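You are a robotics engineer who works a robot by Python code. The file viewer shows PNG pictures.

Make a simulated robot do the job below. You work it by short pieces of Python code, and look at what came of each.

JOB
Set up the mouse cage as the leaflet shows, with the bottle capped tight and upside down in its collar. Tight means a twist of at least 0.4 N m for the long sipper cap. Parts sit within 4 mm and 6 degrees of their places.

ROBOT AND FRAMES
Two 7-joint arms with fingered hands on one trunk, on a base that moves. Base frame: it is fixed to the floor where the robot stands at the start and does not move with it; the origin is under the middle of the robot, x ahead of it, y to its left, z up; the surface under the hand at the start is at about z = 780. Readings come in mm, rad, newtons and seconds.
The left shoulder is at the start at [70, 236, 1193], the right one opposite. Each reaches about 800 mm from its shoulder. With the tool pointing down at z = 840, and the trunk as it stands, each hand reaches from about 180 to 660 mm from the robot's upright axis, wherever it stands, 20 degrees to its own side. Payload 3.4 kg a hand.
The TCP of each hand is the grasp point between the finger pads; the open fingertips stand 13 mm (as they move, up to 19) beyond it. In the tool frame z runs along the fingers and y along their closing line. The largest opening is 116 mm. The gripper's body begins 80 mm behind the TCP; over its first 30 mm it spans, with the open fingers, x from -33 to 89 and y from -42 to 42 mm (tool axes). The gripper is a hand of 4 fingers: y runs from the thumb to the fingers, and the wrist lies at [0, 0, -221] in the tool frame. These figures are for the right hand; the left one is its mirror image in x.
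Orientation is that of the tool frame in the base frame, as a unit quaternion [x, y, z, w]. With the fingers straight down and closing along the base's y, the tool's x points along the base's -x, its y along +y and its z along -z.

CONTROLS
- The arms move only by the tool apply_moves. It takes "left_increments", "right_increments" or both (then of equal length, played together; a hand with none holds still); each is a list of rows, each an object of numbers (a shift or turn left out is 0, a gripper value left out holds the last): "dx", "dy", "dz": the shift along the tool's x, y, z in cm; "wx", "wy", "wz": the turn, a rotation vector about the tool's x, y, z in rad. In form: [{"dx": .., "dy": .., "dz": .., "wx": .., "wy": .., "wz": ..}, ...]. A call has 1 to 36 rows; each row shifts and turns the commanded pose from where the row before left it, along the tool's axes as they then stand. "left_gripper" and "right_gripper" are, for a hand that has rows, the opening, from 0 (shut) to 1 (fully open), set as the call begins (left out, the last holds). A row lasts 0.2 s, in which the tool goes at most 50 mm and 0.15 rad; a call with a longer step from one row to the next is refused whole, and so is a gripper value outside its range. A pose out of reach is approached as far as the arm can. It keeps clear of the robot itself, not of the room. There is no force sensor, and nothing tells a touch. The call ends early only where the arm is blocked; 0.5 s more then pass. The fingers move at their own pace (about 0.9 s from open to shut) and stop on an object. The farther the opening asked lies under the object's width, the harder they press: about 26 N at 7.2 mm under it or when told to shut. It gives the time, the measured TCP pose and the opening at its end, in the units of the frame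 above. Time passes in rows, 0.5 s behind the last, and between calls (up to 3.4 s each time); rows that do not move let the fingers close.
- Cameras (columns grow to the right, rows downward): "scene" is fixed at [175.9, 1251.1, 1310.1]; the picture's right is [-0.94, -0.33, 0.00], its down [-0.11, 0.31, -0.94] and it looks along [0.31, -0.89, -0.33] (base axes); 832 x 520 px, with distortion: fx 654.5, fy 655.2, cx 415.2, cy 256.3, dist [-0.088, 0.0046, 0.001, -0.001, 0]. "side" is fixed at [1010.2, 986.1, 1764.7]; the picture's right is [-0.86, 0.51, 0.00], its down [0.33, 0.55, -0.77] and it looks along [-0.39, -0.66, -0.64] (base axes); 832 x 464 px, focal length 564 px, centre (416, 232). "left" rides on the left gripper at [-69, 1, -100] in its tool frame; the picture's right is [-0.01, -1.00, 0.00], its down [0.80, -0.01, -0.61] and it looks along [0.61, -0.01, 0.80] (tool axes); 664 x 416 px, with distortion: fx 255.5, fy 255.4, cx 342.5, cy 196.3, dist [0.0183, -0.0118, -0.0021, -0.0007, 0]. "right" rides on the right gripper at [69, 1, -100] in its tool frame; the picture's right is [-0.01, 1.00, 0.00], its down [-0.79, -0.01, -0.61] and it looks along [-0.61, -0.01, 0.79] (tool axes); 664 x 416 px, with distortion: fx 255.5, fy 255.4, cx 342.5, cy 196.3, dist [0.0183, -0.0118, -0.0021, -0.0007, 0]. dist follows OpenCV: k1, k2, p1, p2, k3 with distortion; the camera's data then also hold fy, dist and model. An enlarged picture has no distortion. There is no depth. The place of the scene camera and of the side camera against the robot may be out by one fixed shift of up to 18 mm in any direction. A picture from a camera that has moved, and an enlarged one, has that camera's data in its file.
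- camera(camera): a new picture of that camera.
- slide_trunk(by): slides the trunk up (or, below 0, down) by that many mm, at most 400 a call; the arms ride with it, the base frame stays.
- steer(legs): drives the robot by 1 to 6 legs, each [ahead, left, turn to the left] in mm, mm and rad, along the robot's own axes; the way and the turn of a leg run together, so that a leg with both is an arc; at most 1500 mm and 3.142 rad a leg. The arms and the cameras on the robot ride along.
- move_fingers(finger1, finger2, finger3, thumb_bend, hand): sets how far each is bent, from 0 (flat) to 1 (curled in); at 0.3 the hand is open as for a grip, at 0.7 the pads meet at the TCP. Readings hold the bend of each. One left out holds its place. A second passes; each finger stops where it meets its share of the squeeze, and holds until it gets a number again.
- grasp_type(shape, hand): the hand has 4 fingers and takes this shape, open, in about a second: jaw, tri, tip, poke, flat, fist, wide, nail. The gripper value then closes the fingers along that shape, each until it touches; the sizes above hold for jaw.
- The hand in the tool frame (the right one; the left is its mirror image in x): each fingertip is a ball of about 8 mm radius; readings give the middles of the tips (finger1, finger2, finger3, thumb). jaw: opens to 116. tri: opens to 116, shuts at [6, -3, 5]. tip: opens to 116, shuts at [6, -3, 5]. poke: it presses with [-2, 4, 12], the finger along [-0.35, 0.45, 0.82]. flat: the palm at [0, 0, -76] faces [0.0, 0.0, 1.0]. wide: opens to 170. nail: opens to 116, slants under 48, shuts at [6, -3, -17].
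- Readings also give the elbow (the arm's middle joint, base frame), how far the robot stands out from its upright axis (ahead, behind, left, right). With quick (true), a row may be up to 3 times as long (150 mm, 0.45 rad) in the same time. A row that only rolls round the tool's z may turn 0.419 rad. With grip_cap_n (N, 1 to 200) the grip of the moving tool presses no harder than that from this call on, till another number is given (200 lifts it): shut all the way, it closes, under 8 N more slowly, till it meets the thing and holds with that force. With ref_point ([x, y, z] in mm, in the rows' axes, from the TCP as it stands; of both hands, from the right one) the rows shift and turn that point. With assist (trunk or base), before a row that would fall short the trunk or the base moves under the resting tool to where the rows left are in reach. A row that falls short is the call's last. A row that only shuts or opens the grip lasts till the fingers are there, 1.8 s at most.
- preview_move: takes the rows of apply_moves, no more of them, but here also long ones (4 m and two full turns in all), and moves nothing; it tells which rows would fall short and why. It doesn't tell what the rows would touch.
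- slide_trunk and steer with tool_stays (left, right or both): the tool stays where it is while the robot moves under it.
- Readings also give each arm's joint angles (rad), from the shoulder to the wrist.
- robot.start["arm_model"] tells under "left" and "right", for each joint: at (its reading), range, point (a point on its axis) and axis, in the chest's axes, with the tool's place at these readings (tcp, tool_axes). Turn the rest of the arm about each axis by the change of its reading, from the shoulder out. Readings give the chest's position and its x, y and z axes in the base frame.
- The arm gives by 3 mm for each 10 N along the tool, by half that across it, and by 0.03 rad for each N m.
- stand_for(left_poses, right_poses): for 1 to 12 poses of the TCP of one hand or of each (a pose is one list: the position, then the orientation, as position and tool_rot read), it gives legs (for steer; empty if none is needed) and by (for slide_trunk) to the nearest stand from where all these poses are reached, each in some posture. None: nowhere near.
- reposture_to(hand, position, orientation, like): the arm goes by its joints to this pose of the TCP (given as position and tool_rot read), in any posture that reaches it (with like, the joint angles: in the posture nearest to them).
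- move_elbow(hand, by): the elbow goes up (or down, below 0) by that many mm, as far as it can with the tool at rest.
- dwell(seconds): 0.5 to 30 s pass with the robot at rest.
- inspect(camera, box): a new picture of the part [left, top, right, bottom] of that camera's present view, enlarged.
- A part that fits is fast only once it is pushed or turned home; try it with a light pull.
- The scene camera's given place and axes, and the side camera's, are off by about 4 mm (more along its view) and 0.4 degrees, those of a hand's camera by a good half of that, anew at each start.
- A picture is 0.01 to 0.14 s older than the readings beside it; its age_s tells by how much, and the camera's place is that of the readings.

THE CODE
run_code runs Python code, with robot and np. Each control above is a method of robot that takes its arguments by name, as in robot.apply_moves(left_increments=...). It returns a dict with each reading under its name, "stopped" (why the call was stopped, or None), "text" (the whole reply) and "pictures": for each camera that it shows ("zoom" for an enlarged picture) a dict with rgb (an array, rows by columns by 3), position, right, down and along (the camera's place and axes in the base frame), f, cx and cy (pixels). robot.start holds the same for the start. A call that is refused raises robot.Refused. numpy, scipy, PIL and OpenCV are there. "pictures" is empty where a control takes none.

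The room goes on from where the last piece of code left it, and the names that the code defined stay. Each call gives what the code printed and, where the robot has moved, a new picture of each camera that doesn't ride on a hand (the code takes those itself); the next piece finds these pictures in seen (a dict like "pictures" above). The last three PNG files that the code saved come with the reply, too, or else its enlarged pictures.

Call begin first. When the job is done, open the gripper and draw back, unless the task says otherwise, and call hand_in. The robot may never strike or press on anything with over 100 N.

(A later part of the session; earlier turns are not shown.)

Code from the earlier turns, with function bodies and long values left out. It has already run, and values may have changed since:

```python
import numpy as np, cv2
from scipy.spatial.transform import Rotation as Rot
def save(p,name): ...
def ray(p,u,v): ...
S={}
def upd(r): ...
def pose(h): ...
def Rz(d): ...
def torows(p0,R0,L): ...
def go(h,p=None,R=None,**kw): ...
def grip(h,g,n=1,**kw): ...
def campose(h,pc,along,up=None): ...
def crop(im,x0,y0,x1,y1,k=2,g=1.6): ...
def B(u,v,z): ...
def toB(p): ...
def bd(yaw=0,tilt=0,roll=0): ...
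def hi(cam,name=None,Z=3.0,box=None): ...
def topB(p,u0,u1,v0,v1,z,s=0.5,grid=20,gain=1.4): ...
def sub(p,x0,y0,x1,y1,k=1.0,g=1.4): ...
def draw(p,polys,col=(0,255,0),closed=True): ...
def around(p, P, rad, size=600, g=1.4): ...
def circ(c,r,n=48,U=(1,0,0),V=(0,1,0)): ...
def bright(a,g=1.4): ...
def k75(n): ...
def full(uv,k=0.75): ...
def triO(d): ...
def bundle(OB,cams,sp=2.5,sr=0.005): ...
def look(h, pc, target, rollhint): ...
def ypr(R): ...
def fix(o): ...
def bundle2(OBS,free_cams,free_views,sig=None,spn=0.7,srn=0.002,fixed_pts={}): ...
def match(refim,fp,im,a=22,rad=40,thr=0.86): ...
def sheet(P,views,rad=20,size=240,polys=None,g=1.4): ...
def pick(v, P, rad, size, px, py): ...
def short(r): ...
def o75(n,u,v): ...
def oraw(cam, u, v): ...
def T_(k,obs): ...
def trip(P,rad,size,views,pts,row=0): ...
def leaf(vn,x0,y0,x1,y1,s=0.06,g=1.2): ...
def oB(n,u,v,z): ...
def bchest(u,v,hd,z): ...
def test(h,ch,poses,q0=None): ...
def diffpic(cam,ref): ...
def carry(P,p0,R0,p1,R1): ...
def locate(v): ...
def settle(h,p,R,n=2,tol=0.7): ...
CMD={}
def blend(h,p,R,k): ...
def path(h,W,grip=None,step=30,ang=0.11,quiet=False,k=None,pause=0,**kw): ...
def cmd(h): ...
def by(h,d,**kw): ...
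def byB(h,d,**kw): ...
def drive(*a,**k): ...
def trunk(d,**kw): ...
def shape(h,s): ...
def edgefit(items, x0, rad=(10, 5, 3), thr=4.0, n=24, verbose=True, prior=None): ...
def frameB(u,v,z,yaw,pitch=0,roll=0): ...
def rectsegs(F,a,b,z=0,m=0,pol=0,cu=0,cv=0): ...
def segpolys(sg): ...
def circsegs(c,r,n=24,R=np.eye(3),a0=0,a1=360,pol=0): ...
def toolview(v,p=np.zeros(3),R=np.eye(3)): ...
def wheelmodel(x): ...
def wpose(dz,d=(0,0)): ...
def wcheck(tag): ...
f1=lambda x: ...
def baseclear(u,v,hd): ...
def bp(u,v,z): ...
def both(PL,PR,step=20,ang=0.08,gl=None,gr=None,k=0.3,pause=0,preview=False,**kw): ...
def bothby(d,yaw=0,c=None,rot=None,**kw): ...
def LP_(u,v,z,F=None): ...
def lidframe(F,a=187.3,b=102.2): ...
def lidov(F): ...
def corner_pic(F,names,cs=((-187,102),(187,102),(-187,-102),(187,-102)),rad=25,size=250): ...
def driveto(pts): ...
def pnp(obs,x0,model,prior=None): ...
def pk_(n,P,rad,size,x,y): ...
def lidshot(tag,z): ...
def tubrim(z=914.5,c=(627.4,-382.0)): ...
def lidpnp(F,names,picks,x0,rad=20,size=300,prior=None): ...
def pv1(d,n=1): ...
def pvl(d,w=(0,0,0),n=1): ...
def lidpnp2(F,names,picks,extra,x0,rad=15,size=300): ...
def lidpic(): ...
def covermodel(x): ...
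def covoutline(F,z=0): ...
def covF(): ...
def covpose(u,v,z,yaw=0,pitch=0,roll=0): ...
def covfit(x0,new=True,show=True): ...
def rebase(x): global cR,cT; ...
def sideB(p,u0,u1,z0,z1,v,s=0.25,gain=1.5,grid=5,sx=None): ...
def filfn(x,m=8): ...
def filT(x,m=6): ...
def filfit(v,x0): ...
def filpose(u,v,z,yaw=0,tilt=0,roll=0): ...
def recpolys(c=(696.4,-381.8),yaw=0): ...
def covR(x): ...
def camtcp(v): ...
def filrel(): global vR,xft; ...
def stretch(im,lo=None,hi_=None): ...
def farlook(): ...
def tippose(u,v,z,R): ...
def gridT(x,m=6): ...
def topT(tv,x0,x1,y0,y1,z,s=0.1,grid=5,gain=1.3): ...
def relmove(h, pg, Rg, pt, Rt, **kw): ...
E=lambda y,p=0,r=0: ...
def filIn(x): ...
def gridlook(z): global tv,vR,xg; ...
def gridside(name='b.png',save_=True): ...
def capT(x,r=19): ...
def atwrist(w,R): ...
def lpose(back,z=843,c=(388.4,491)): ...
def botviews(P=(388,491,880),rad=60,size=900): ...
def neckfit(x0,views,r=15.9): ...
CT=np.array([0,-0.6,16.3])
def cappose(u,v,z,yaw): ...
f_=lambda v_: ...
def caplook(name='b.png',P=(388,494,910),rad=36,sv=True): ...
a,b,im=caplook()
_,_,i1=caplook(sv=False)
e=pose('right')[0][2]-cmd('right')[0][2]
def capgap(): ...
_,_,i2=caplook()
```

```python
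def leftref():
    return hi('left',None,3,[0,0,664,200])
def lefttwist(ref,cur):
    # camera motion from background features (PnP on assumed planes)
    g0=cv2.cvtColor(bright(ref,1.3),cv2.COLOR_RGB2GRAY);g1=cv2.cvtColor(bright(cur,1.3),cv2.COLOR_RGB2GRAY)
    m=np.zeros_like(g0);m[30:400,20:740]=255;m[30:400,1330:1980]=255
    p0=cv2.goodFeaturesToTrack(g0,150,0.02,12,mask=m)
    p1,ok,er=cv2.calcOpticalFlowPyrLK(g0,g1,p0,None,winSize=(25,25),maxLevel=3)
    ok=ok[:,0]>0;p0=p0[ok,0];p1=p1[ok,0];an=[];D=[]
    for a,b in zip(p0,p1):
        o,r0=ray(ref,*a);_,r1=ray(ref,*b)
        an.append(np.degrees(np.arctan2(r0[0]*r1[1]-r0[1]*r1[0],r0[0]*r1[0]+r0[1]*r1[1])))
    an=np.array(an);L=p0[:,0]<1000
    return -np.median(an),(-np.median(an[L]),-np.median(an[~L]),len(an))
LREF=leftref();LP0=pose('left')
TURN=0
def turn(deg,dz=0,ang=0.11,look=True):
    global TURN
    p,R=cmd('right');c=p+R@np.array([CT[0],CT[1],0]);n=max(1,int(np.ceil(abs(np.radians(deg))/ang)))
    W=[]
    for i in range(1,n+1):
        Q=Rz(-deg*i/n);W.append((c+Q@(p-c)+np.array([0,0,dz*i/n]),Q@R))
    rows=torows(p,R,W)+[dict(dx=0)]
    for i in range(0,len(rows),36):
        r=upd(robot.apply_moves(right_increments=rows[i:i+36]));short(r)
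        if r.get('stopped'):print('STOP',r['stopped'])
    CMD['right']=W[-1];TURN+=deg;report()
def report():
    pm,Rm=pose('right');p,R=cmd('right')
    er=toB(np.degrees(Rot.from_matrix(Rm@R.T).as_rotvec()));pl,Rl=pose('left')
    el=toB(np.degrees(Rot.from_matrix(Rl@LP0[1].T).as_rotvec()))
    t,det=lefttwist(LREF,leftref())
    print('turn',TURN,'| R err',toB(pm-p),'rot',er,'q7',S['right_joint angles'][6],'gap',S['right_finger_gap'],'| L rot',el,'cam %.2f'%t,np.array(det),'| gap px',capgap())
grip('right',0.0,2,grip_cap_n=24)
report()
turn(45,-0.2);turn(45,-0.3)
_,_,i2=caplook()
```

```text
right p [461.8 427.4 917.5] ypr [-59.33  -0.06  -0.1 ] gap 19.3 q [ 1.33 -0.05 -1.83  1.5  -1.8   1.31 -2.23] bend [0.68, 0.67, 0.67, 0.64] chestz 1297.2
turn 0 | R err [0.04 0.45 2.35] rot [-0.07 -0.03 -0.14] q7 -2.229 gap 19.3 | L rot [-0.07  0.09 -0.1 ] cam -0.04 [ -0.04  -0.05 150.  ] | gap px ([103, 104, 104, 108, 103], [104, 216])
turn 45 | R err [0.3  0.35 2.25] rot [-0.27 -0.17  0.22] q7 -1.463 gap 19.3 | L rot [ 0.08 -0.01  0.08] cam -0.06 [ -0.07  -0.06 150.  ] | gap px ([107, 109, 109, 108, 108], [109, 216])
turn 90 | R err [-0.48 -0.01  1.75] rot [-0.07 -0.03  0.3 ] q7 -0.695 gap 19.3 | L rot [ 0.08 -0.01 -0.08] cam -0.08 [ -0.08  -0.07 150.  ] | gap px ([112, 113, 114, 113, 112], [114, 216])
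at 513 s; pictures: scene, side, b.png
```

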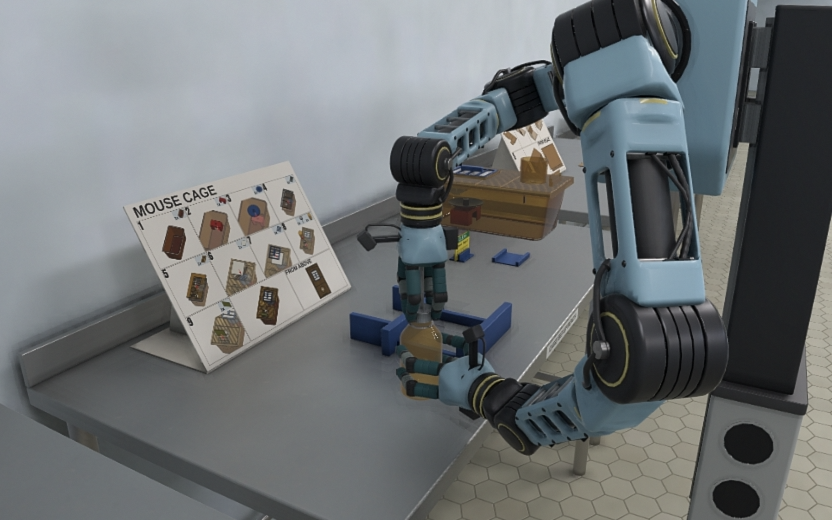

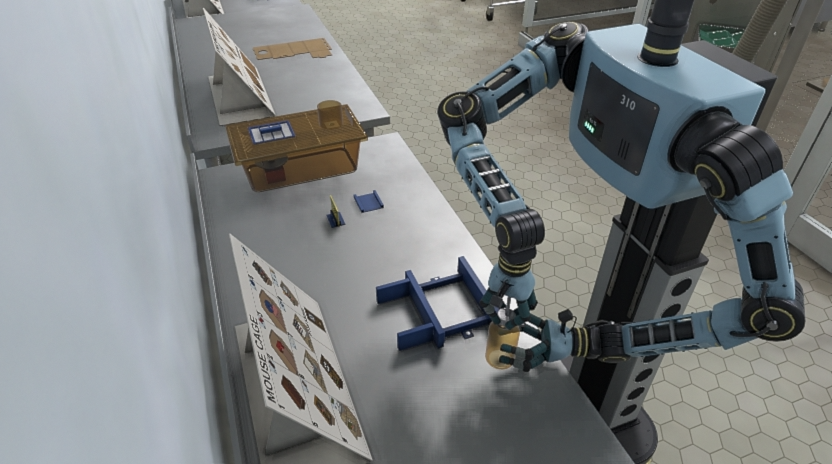

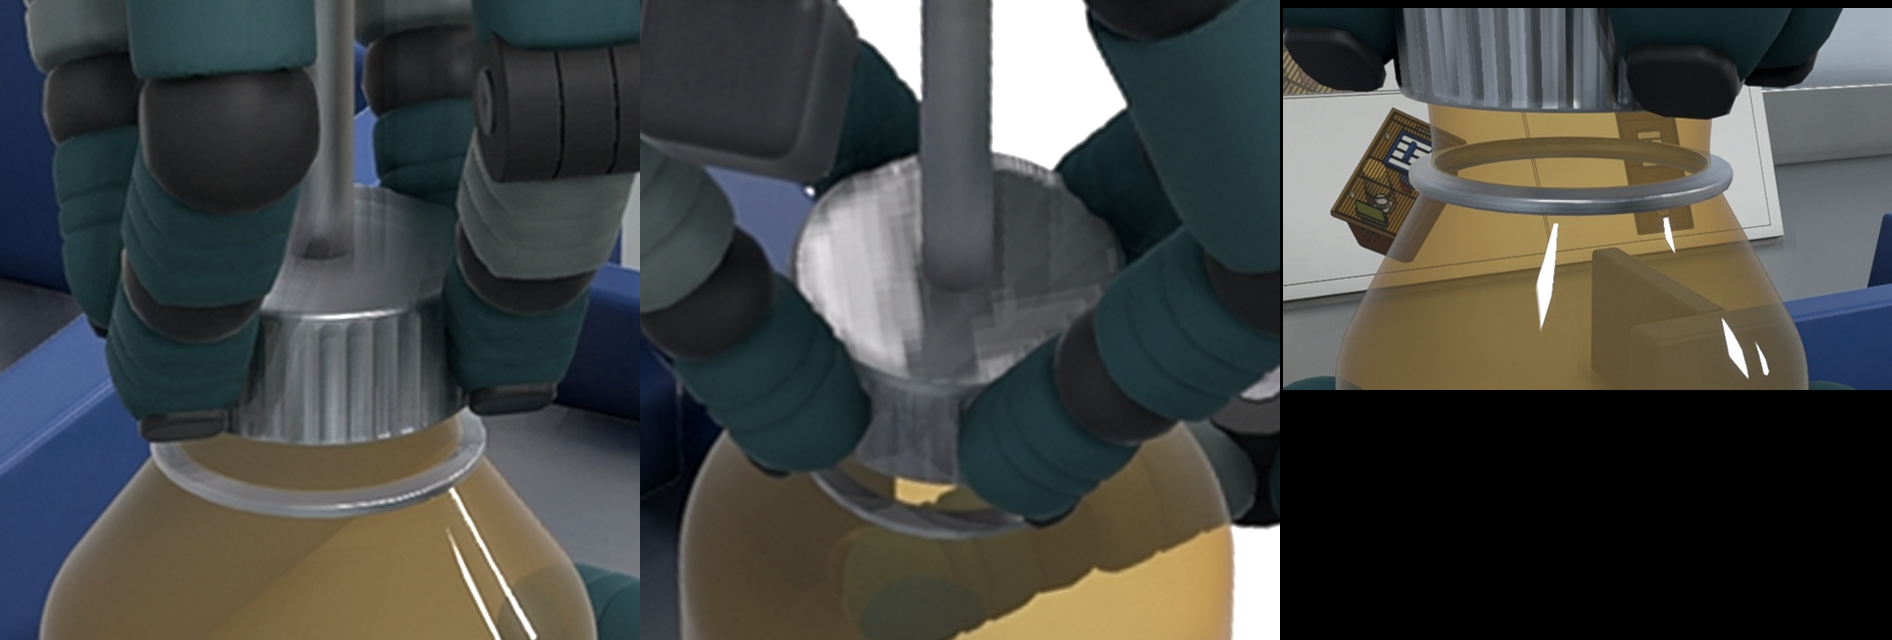

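```python
def twist(): return lefttwist(LREF,leftref())[0]
for i in range(7):
    if S['right_joint angles'][6]>2.45: break
    turn(30,-0.28)
    if twist()<-0.3: break
_,_,i2=caplook()
```

```text
turn 120 | R err [-0.35 -0.21  1.83] rot [-0.17 -0.12  0.45] q7 -0.197 gap 19.3 | L rot [ 0.08 -0.01  0.08] cam -0.09 [ -0.1   -0.06 150.  ] | gap px ([115, 119, 127, 116, 115], [127, 216])
turn 150 | R err [ 0.17 -0.91  2.91] rot [-0.08 -0.07  0.48] q7 0.312 gap 19.3 | L rot [-0.02 -0.16 -0.  ] cam -0.06 [ -0.07  -0.05 150.  ] | gap px ([119, 120, 120, 120, 119], [120, 217])
turn 180 | R err [-0.69 -0.46  1.29] rot [-0.01 -0.18  0.37] q7 0.813 gap 19.3 | L rot [0. 0. 0.] cam -0.08 [ -0.08  -0.07 150.  ] | gap px ([122, 123, 124, 134, 133], [124, 217])
turn 210 | R err [-0.16  0.54  2.67] rot [-0.03 -0.17  0.49] q7 1.307 gap 19.3 | L rot [-0.    0.   -0.15] cam -0.05 [ -0.04  -0.05 150.  ] | gap px ([134, 127, 127, 126, 125], [127, 217])
turn 240 | R err [-0.23  0.53  2.65] rot [ 0.09 -0.34  0.22] q7 1.787 gap 19.3 | L rot [ 0.01  0.08 -0.18] cam -0.06 [ -0.06  -0.06 148.  ] | gap px ([128, 130, 130, 129, 128], [130, 217])
turn 270 | R err [-0.03  1.04  1.43] rot [-0.18  0.04  0.41] q7 2.262 gap 19.3 | L rot [-0.08  0.01 -0.08] cam -0.06 [ -0.06  -0.06 150.  ] | gap px ([131, 132, 133, 132, 132], [133, 217])
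turn 300 | R err [0.07 1.07 1.41] rot [-0.24 -0.18  0.45] q7 2.728 gap 19.4 | L rot [-0.08  0.01 -0.08] cam -0.06 [ -0.05  -0.06 150.  ] | gap px ([134, 143, 152, 135, 134], [152, 156, 217])
at 526 s; pictures: scene, side, b.png
```

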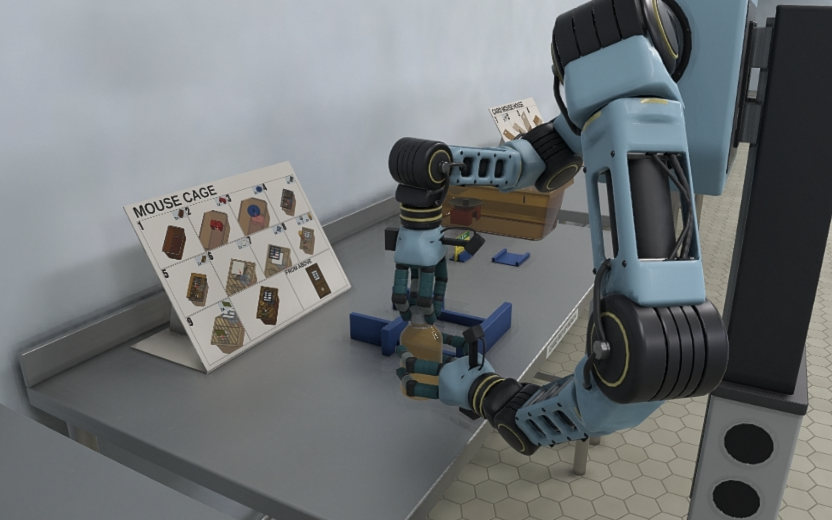

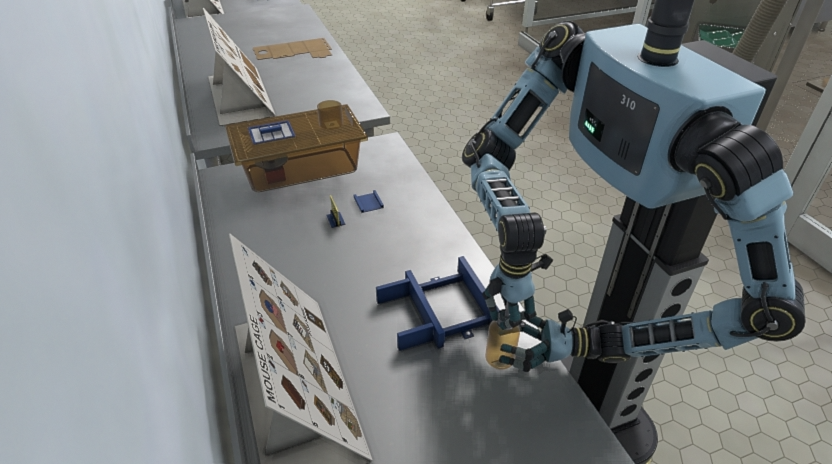

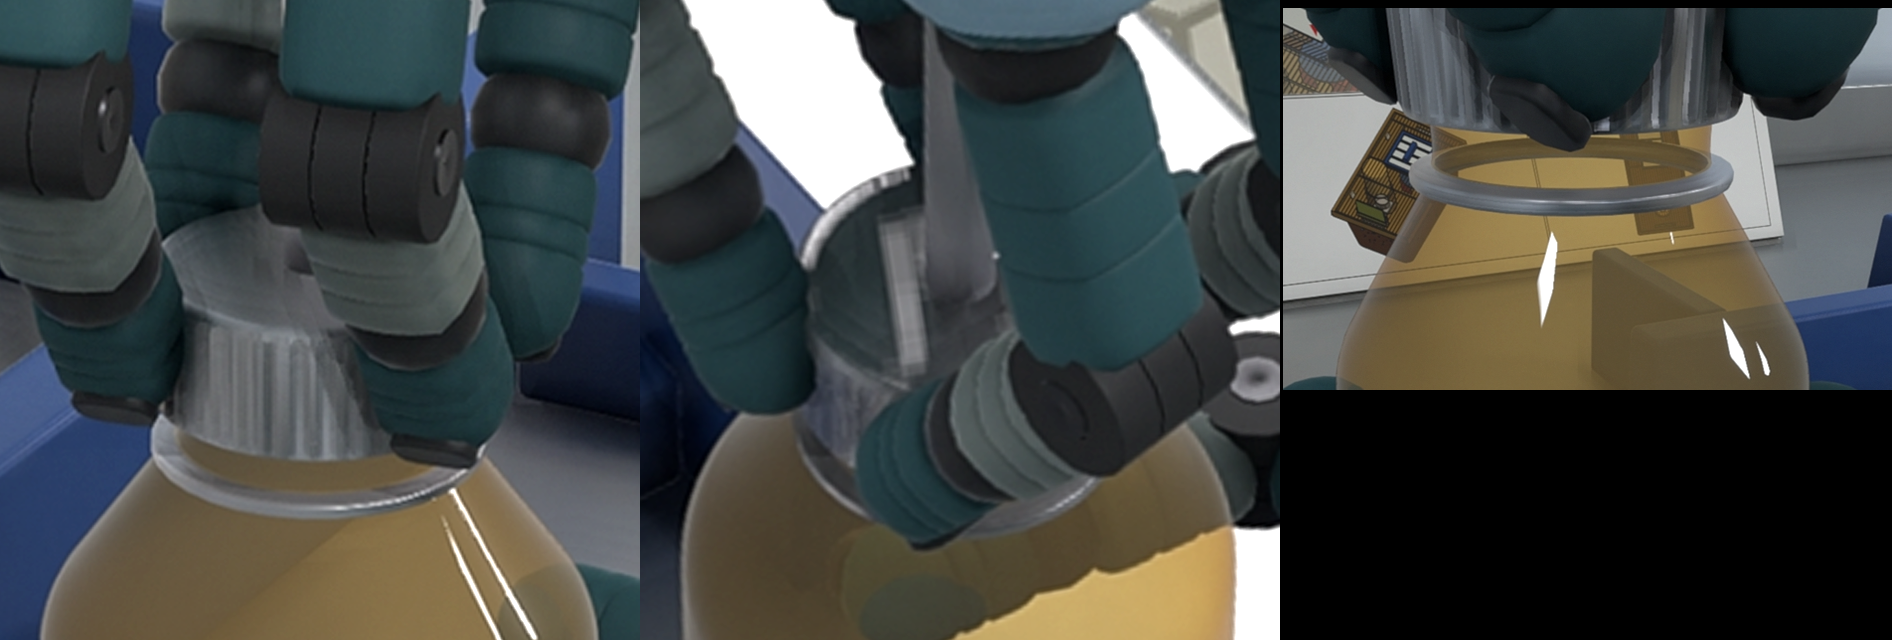

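```python
def rewind(deg):
    global TURN
    byB('right',(0,0,1.8),k=0,quiet=True,pause=1)
    grip('right',0.36,2)
    byB('right',(0,0,1.5),k=0,quiet=True)
    p,R=cmd('right');c=p+R@np.array([0,-0.3,0]);n=int(np.ceil(np.radians(deg)/0.14));W=[]
    for i in range(1,n+1):
        Q=Rz(deg*i/n);W.append((c+Q@(p-c),Q@R))
    rows=torows(p,R,W)+[dict(dx=0)]
    for i in range(0,len(rows),36):
        r=upd(robot.apply_moves(right_increments=rows[i:i+36]));short(r)
    CMD['right']=W[-1];report()
rewind(270)
vR=hi('right','R61',3);tv=toolview(vR)
save(topT(tv,-35,35,-35,35,1.0,0.08),'a.png')
_,_,i2=caplook()
```

```text
right p [461.1 427.5 912.6] ypr [ 1.15  0.   -0.34] gap 42.4 q [ 0.75 -0.07 -1.28  1.49 -2.44  1.75  2.73] bend [0.55, 0.55, 0.56, 0.55] chestz 1294.4
turn 300 | R err [-0.66  1.16 -1.39] rot [-0.14 -0.27  0.16] q7 -1.714 gap 42.0 | L rot [-0.08  0.01  0.08] cam -0.01 [ -0.01   0.   150.  ] | gap px ([154, 170, 217, 215, 213], [217])
at 536 s; pictures: scene, side, a.png, b.png
```

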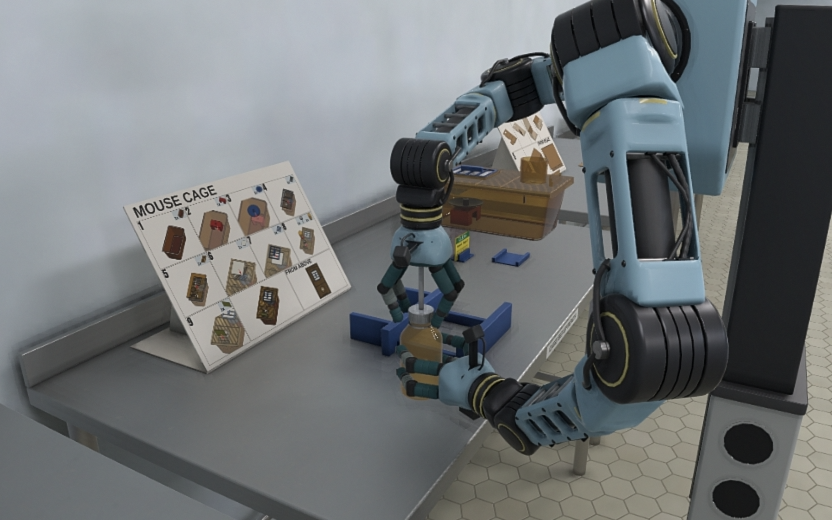

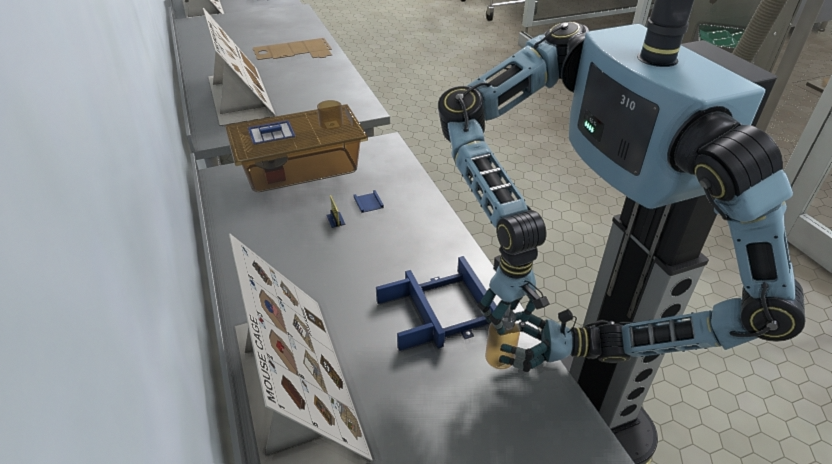

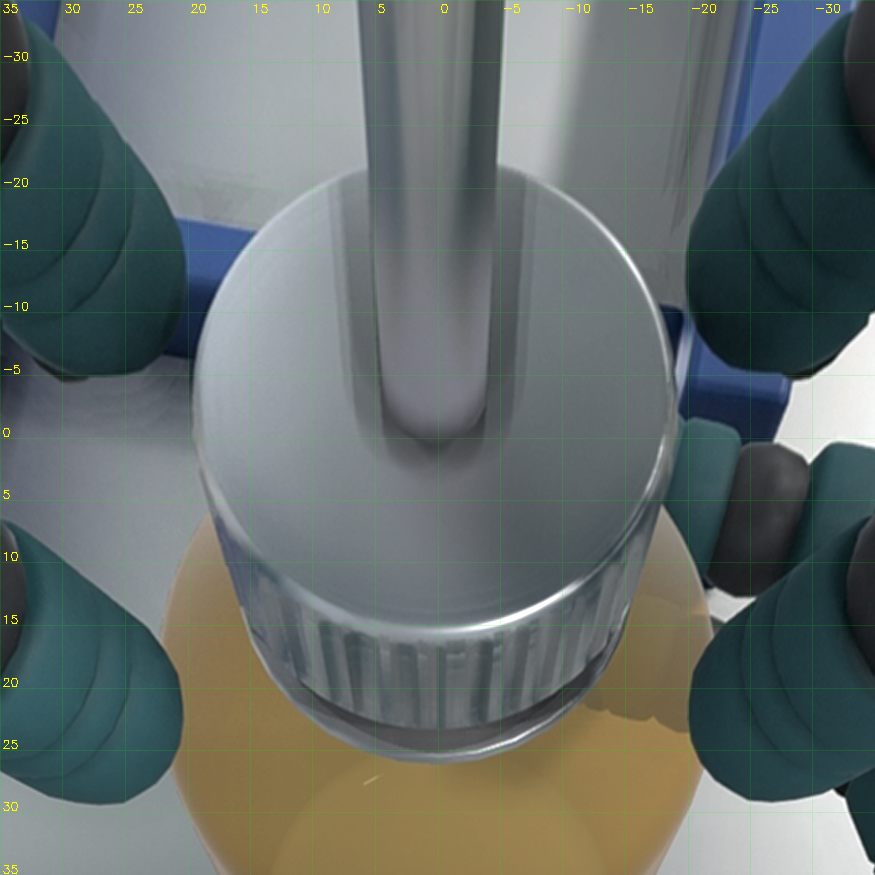

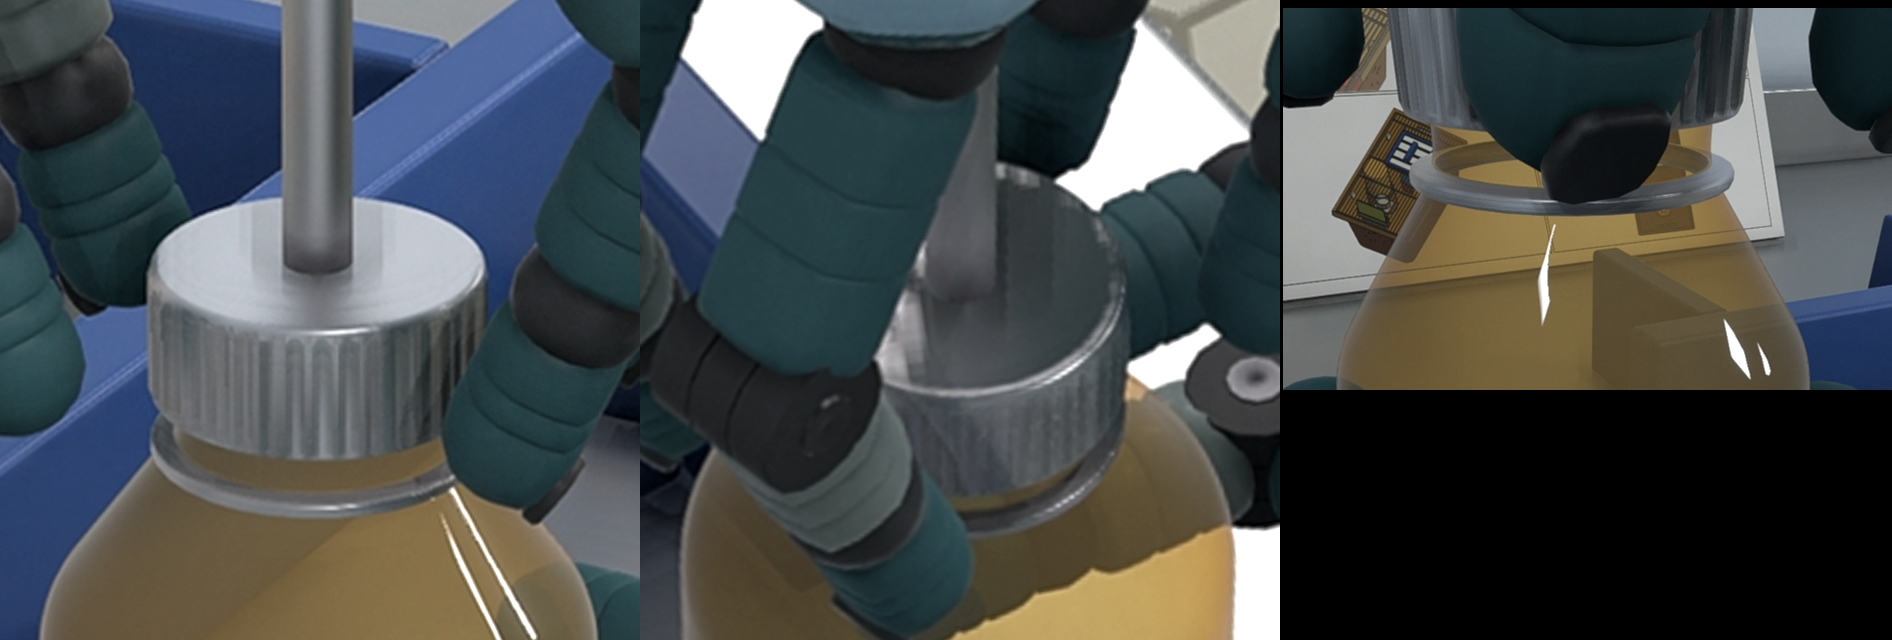

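```python
p,R=cmd('right');go('right',p+R@np.array([-0.5,0.3,0]),None,k=0,quiet=True)
grip('right',0.0,3,grip_cap_n=26)
print(np.array(S['right_fingertips']))
CT=np.array([0,-0.2,0])
report()
for i in range(12):
    if S['right_joint angles'][6]>2.55: break
    turn(20,-0.2)
    if twist()<-0.25: break
_,_,i2=caplook()
```

```text
right p [462.6 427.2 914. ] ypr [-89.19  -0.24   0.24] gap 16.1 q [ 1.28 -0.04 -1.8   1.49 -1.85  1.35 -1.71] bend [0.67, 0.66, 0.65, 0.65] chestz 1294.5
[[ 19.7  12.7   5.1]
 [-19.4  14.2   3.7]
 [-19.4 -15.7   3.9]
 [ 20.2 -12.1   3.7]]
turn 300 | R err [ 0.7   0.86 -1.99] rot [-0.21 -0.36  0.  ] q7 -1.714 gap 16.1 | L rot [-0.01 -0.08  0.33] cam 0.06 [  0.06   0.05 150.  ] | gap px ([144, 134, 135, 134, 133], [135, 216])
turn 320 | R err [-0.24 -0.13 -1.79] rot [-0.11  0.01  0.39] q7 -1.381 gap 15.6 | L rot [-0.02 -0.16 -0.  ] cam -0.06 [ -0.05  -0.1  150.  ] | gap px ([134, 136, 137, 136, 135], [137, 216])
turn 340 | R err [-0.32 -0.08 -1.59] rot [-0.28  0.07  0.27] q7 -1.035 gap 15.7 | L rot [-0.12 -0.31  0.08] cam -0.03 [ -0.03  -0.07 150.  ] | gap px ([138, 140, 140, 140, 138], [140, 217])
turn 360 | R err [-0.19  0.09 -1.69] rot [-0.23 -0.23  0.04] q7 -0.686 gap 15.7 | L rot [-0.18 -0.14 -0.15] cam -0.01 [  0.    -0.05 150.  ] | gap px ([141, 143, 143, 143, 163], [143, 155, 218])
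turn 380 | R err [ 0.21 -0.13 -1.39] rot [ 0.    0.13 -0.03] q7 -0.353 gap 15.6 | L rot [-0.34 -0.12  0.  ] cam -0.03 [ -0.02  -0.04 150.  ] | gap px ([142, 151, 167, 170, 141], [167, 217])
turn 400 | R err [ 0.03 -0.46 -0.99] rot [0.03 0.14 0.02] q7 -0.019 gap 15.7 | L rot [-0.42 -0.1  -0.08] cam -0.03 [ -0.03  -0.04 149.  ] | gap px ([170, 145, 145, 144, 143], [145, 217])
turn 420 | R err [-0.54 -0.88 -0.89] rot [ 0.05  0.04 -0.13] q7 0.319 gap 15.6 | L rot [-0.34 -0.12  0.  ] cam -0.04 [ -0.03  -0.04 150.  ] | gap px ([145, 147, 147, 146, 145], [147, 155, 216])
turn 440 | R err [-0.48 -0.91 -0.19] rot [-0.05  0.07  0.27] q7 0.651 gap 15.6 | L rot [-0.42 -0.1   0.08] cam -0.02 [ -0.04  -0.02 150.  ] | gap px ([147, 148, 148, 147, 153], [148, 155, 215])
turn 460 | R err [ 0.41 -1.24 -0.09] rot [-0.33 -0.03  0.22] q7 0.986 gap 15.6 | L rot [-0.34 -0.12  0.  ] cam -0.05 [ -0.06  -0.03 150.  ] | gap px ([149, 151, 184, 182, 164], [184, 215])
turn 480 | R err [ 0.9  -1.03  0.01] rot [-0.19 -0.2   0.41] q7 1.314 gap 15.6 | L rot [-0.39  0.14  0.26] cam -0.00 [ -0.03   0.02 150.  ] | gap px ([212, 181, 155, 150, 148], [155, 214])
turn 500 | R err [ 0.06  0.39 -1.19] rot [-0.21 -0.01  0.07] q7 1.642 gap 15.6 | L rot [-0.39  0.14  0.1 ] cam 0.01 [ -0.01   0.04 150.  ] | gap px ([151, 152, 154, 151, 150], [154, 214])
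turn 520 | R err [-0.43  0.05 -1.39] rot [-0.1   0.09  0.27] q7 1.95 gap 15.7 | L rot [-0.41 -0.02 -0.1 ] cam -0.20 [ -0.21  -0.18 150.  ] | gap px ([154, 157, 156, 156, 153], [156, 215])
turn 540 | R err [-0.59  0.69 -1.59] rot [-0.33  0.1   1.13] q7 2.251 gap 15.5 | L rot [-0.26 -0.04 -0.92] cam -0.82 [ -0.82  -0.83 150.  ] | gap px ([156, 157, 157, 157, 155], [157, 215])
at 559 s; pictures: scene, side, b.png
```

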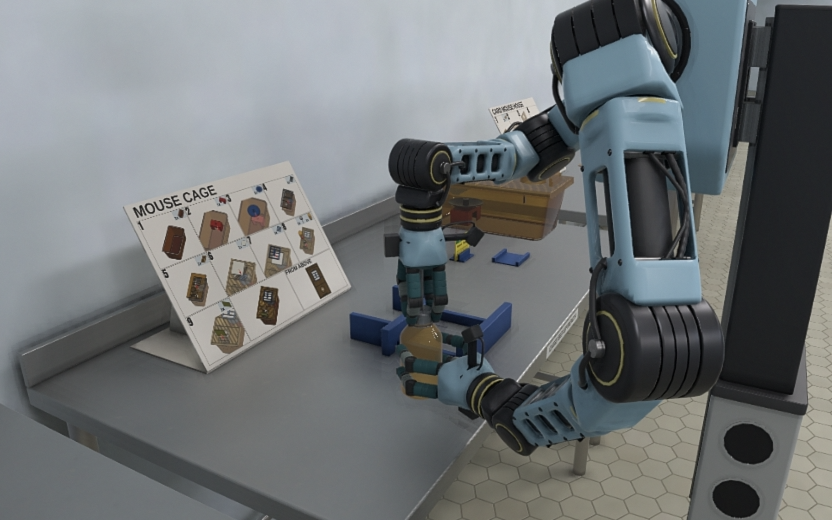

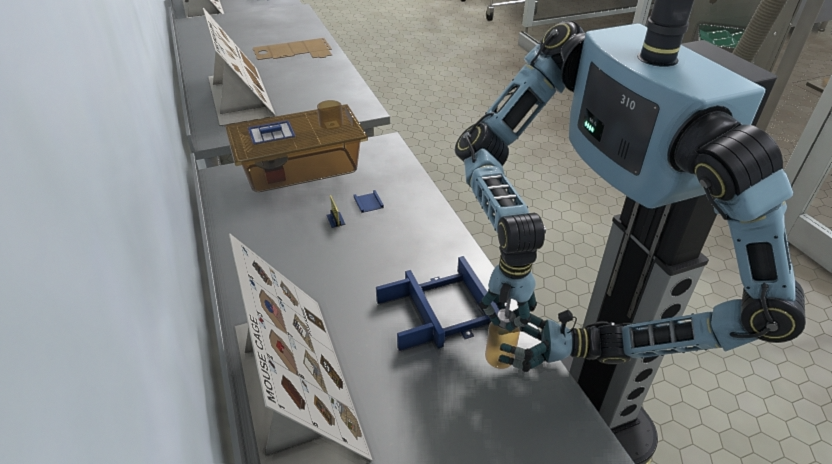

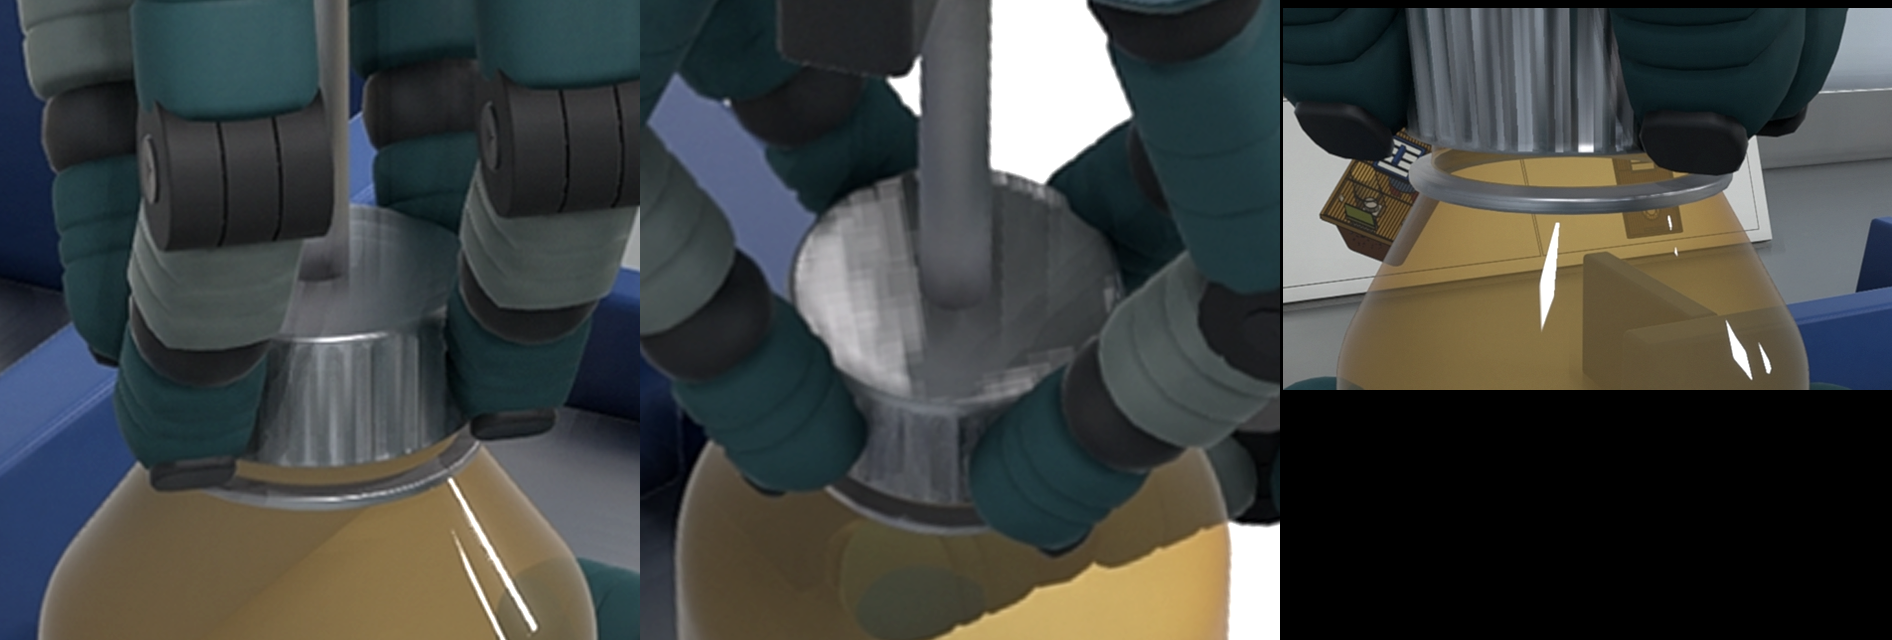

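```python
turn(6,-0.5,ang=0.04)
r=upd(robot.dwell(seconds=1.0));report()
```

```text
turn 546 | R err [-0.85  0.33 -0.99] rot [-0.27 -0.35  1.54] q7 2.342 gap 15.5 | L rot [-0.25  0.04 -1.1 ] cam -1.05 [ -1.04  -1.06 150.  ] | gap px ([159, 158, 157, 158, 170], [157, 216])
turn 546 | R err [-0.85  0.33 -0.99] rot [-0.27 -0.35  1.54] q7 2.344 gap 15.5 | L rot [-0.27 -0.12 -1.1 ] cam -1.05 [ -1.04  -1.06 150.  ] | gap px ([159, 158, 157, 158, 170], [157, 216])
at 561 s; pictures: scene, side, 2911_zoom.png, 2912_zoom.png, 2914_zoom.png
```

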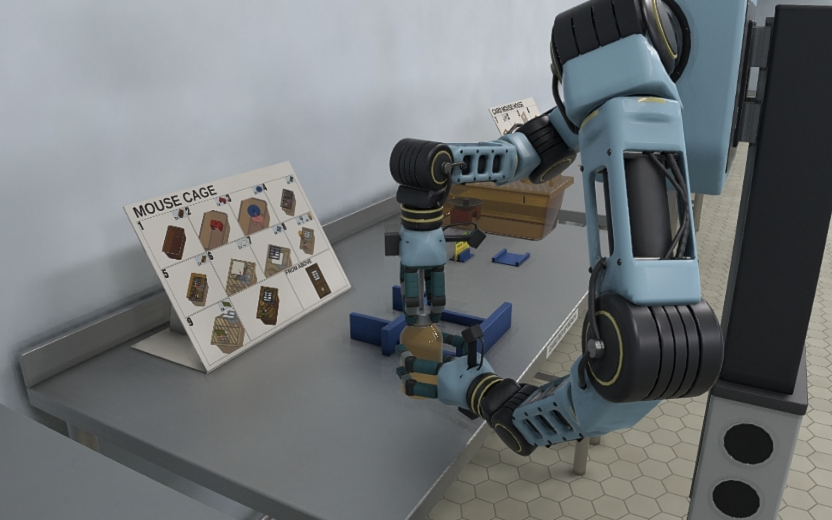

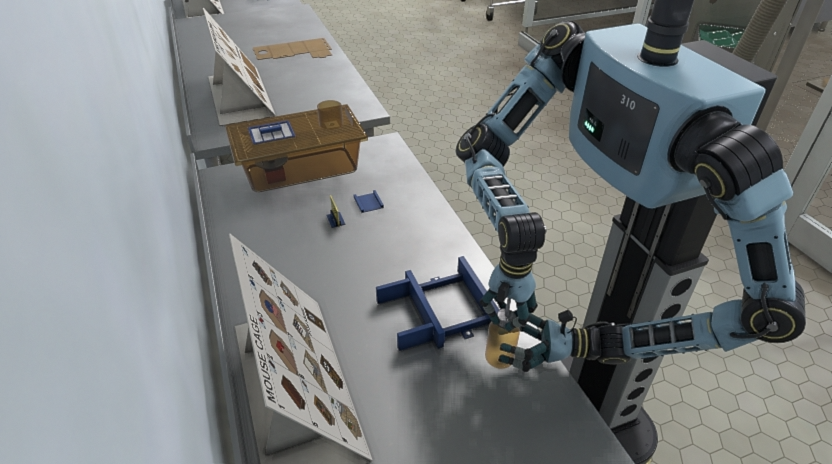

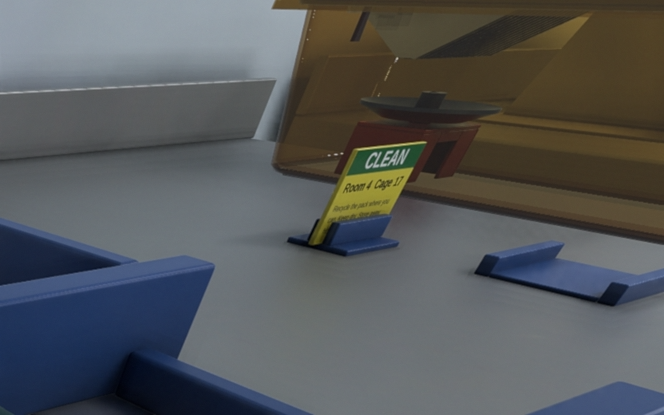

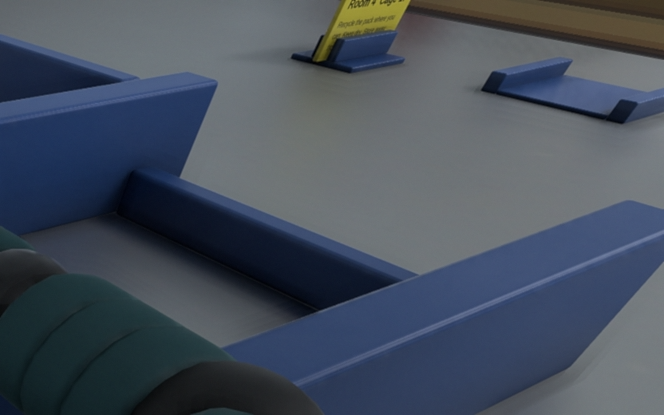

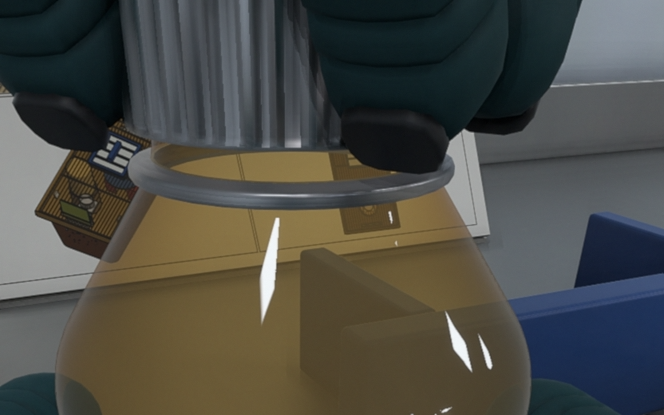

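```python
turn(3,0,ang=0.03)
grip('right',0.45,2)
report()
byB('right',(0,0,105),step=15)
a,b=botviews((388,493,880),115,900)
save(np.hstack([a['rgb'],b['rgb']]),'b.png')
vL=hi('left','L35',3);save(bright(vL,1.2),'a.png')
```

```text
turn 549 | R err [-1.09  0.49 -1.09] rot [-0.25 -0.09  1.51] q7 2.389 gap 15.5 | L rot [-0.27 -0.12 -1.26] cam -1.14 [ -1.13  -1.18 150.  ] | gap px ([159, 158, 158, 158, 173], [158, 216])
right p [461.1 426.2 914.9] ypr [22.01 -0.09 -0.13] gap 53.2 q [ 0.81 -0.04 -1.34  1.5  -2.37  1.71  2.41] bend [0.51, 0.52, 0.52, 0.51] chestz 1297.2
turn 549 | R err [-0.32 -0.5   1.81] rot [ 0.01 -0.13  0.21] q7 2.409 gap 53.2 | L rot [0. 0. 0.] cam -0.12 [ -0.13  -0.08 143.  ] | gap px ([213, 178, 158, 158, 157], [158, 216])
right B [ 387.23  492.64 1020.3 ] errB [-1.41 -1.28  2.21] rot [-0.06 -0.27  0.21] gap 53.0 q [ 1.1  -0.03 -1.34  1.64 -2.04  1.82  2.58] cz 1297.4
at 566 s; pictures: scene, side, b.png, a.png
```

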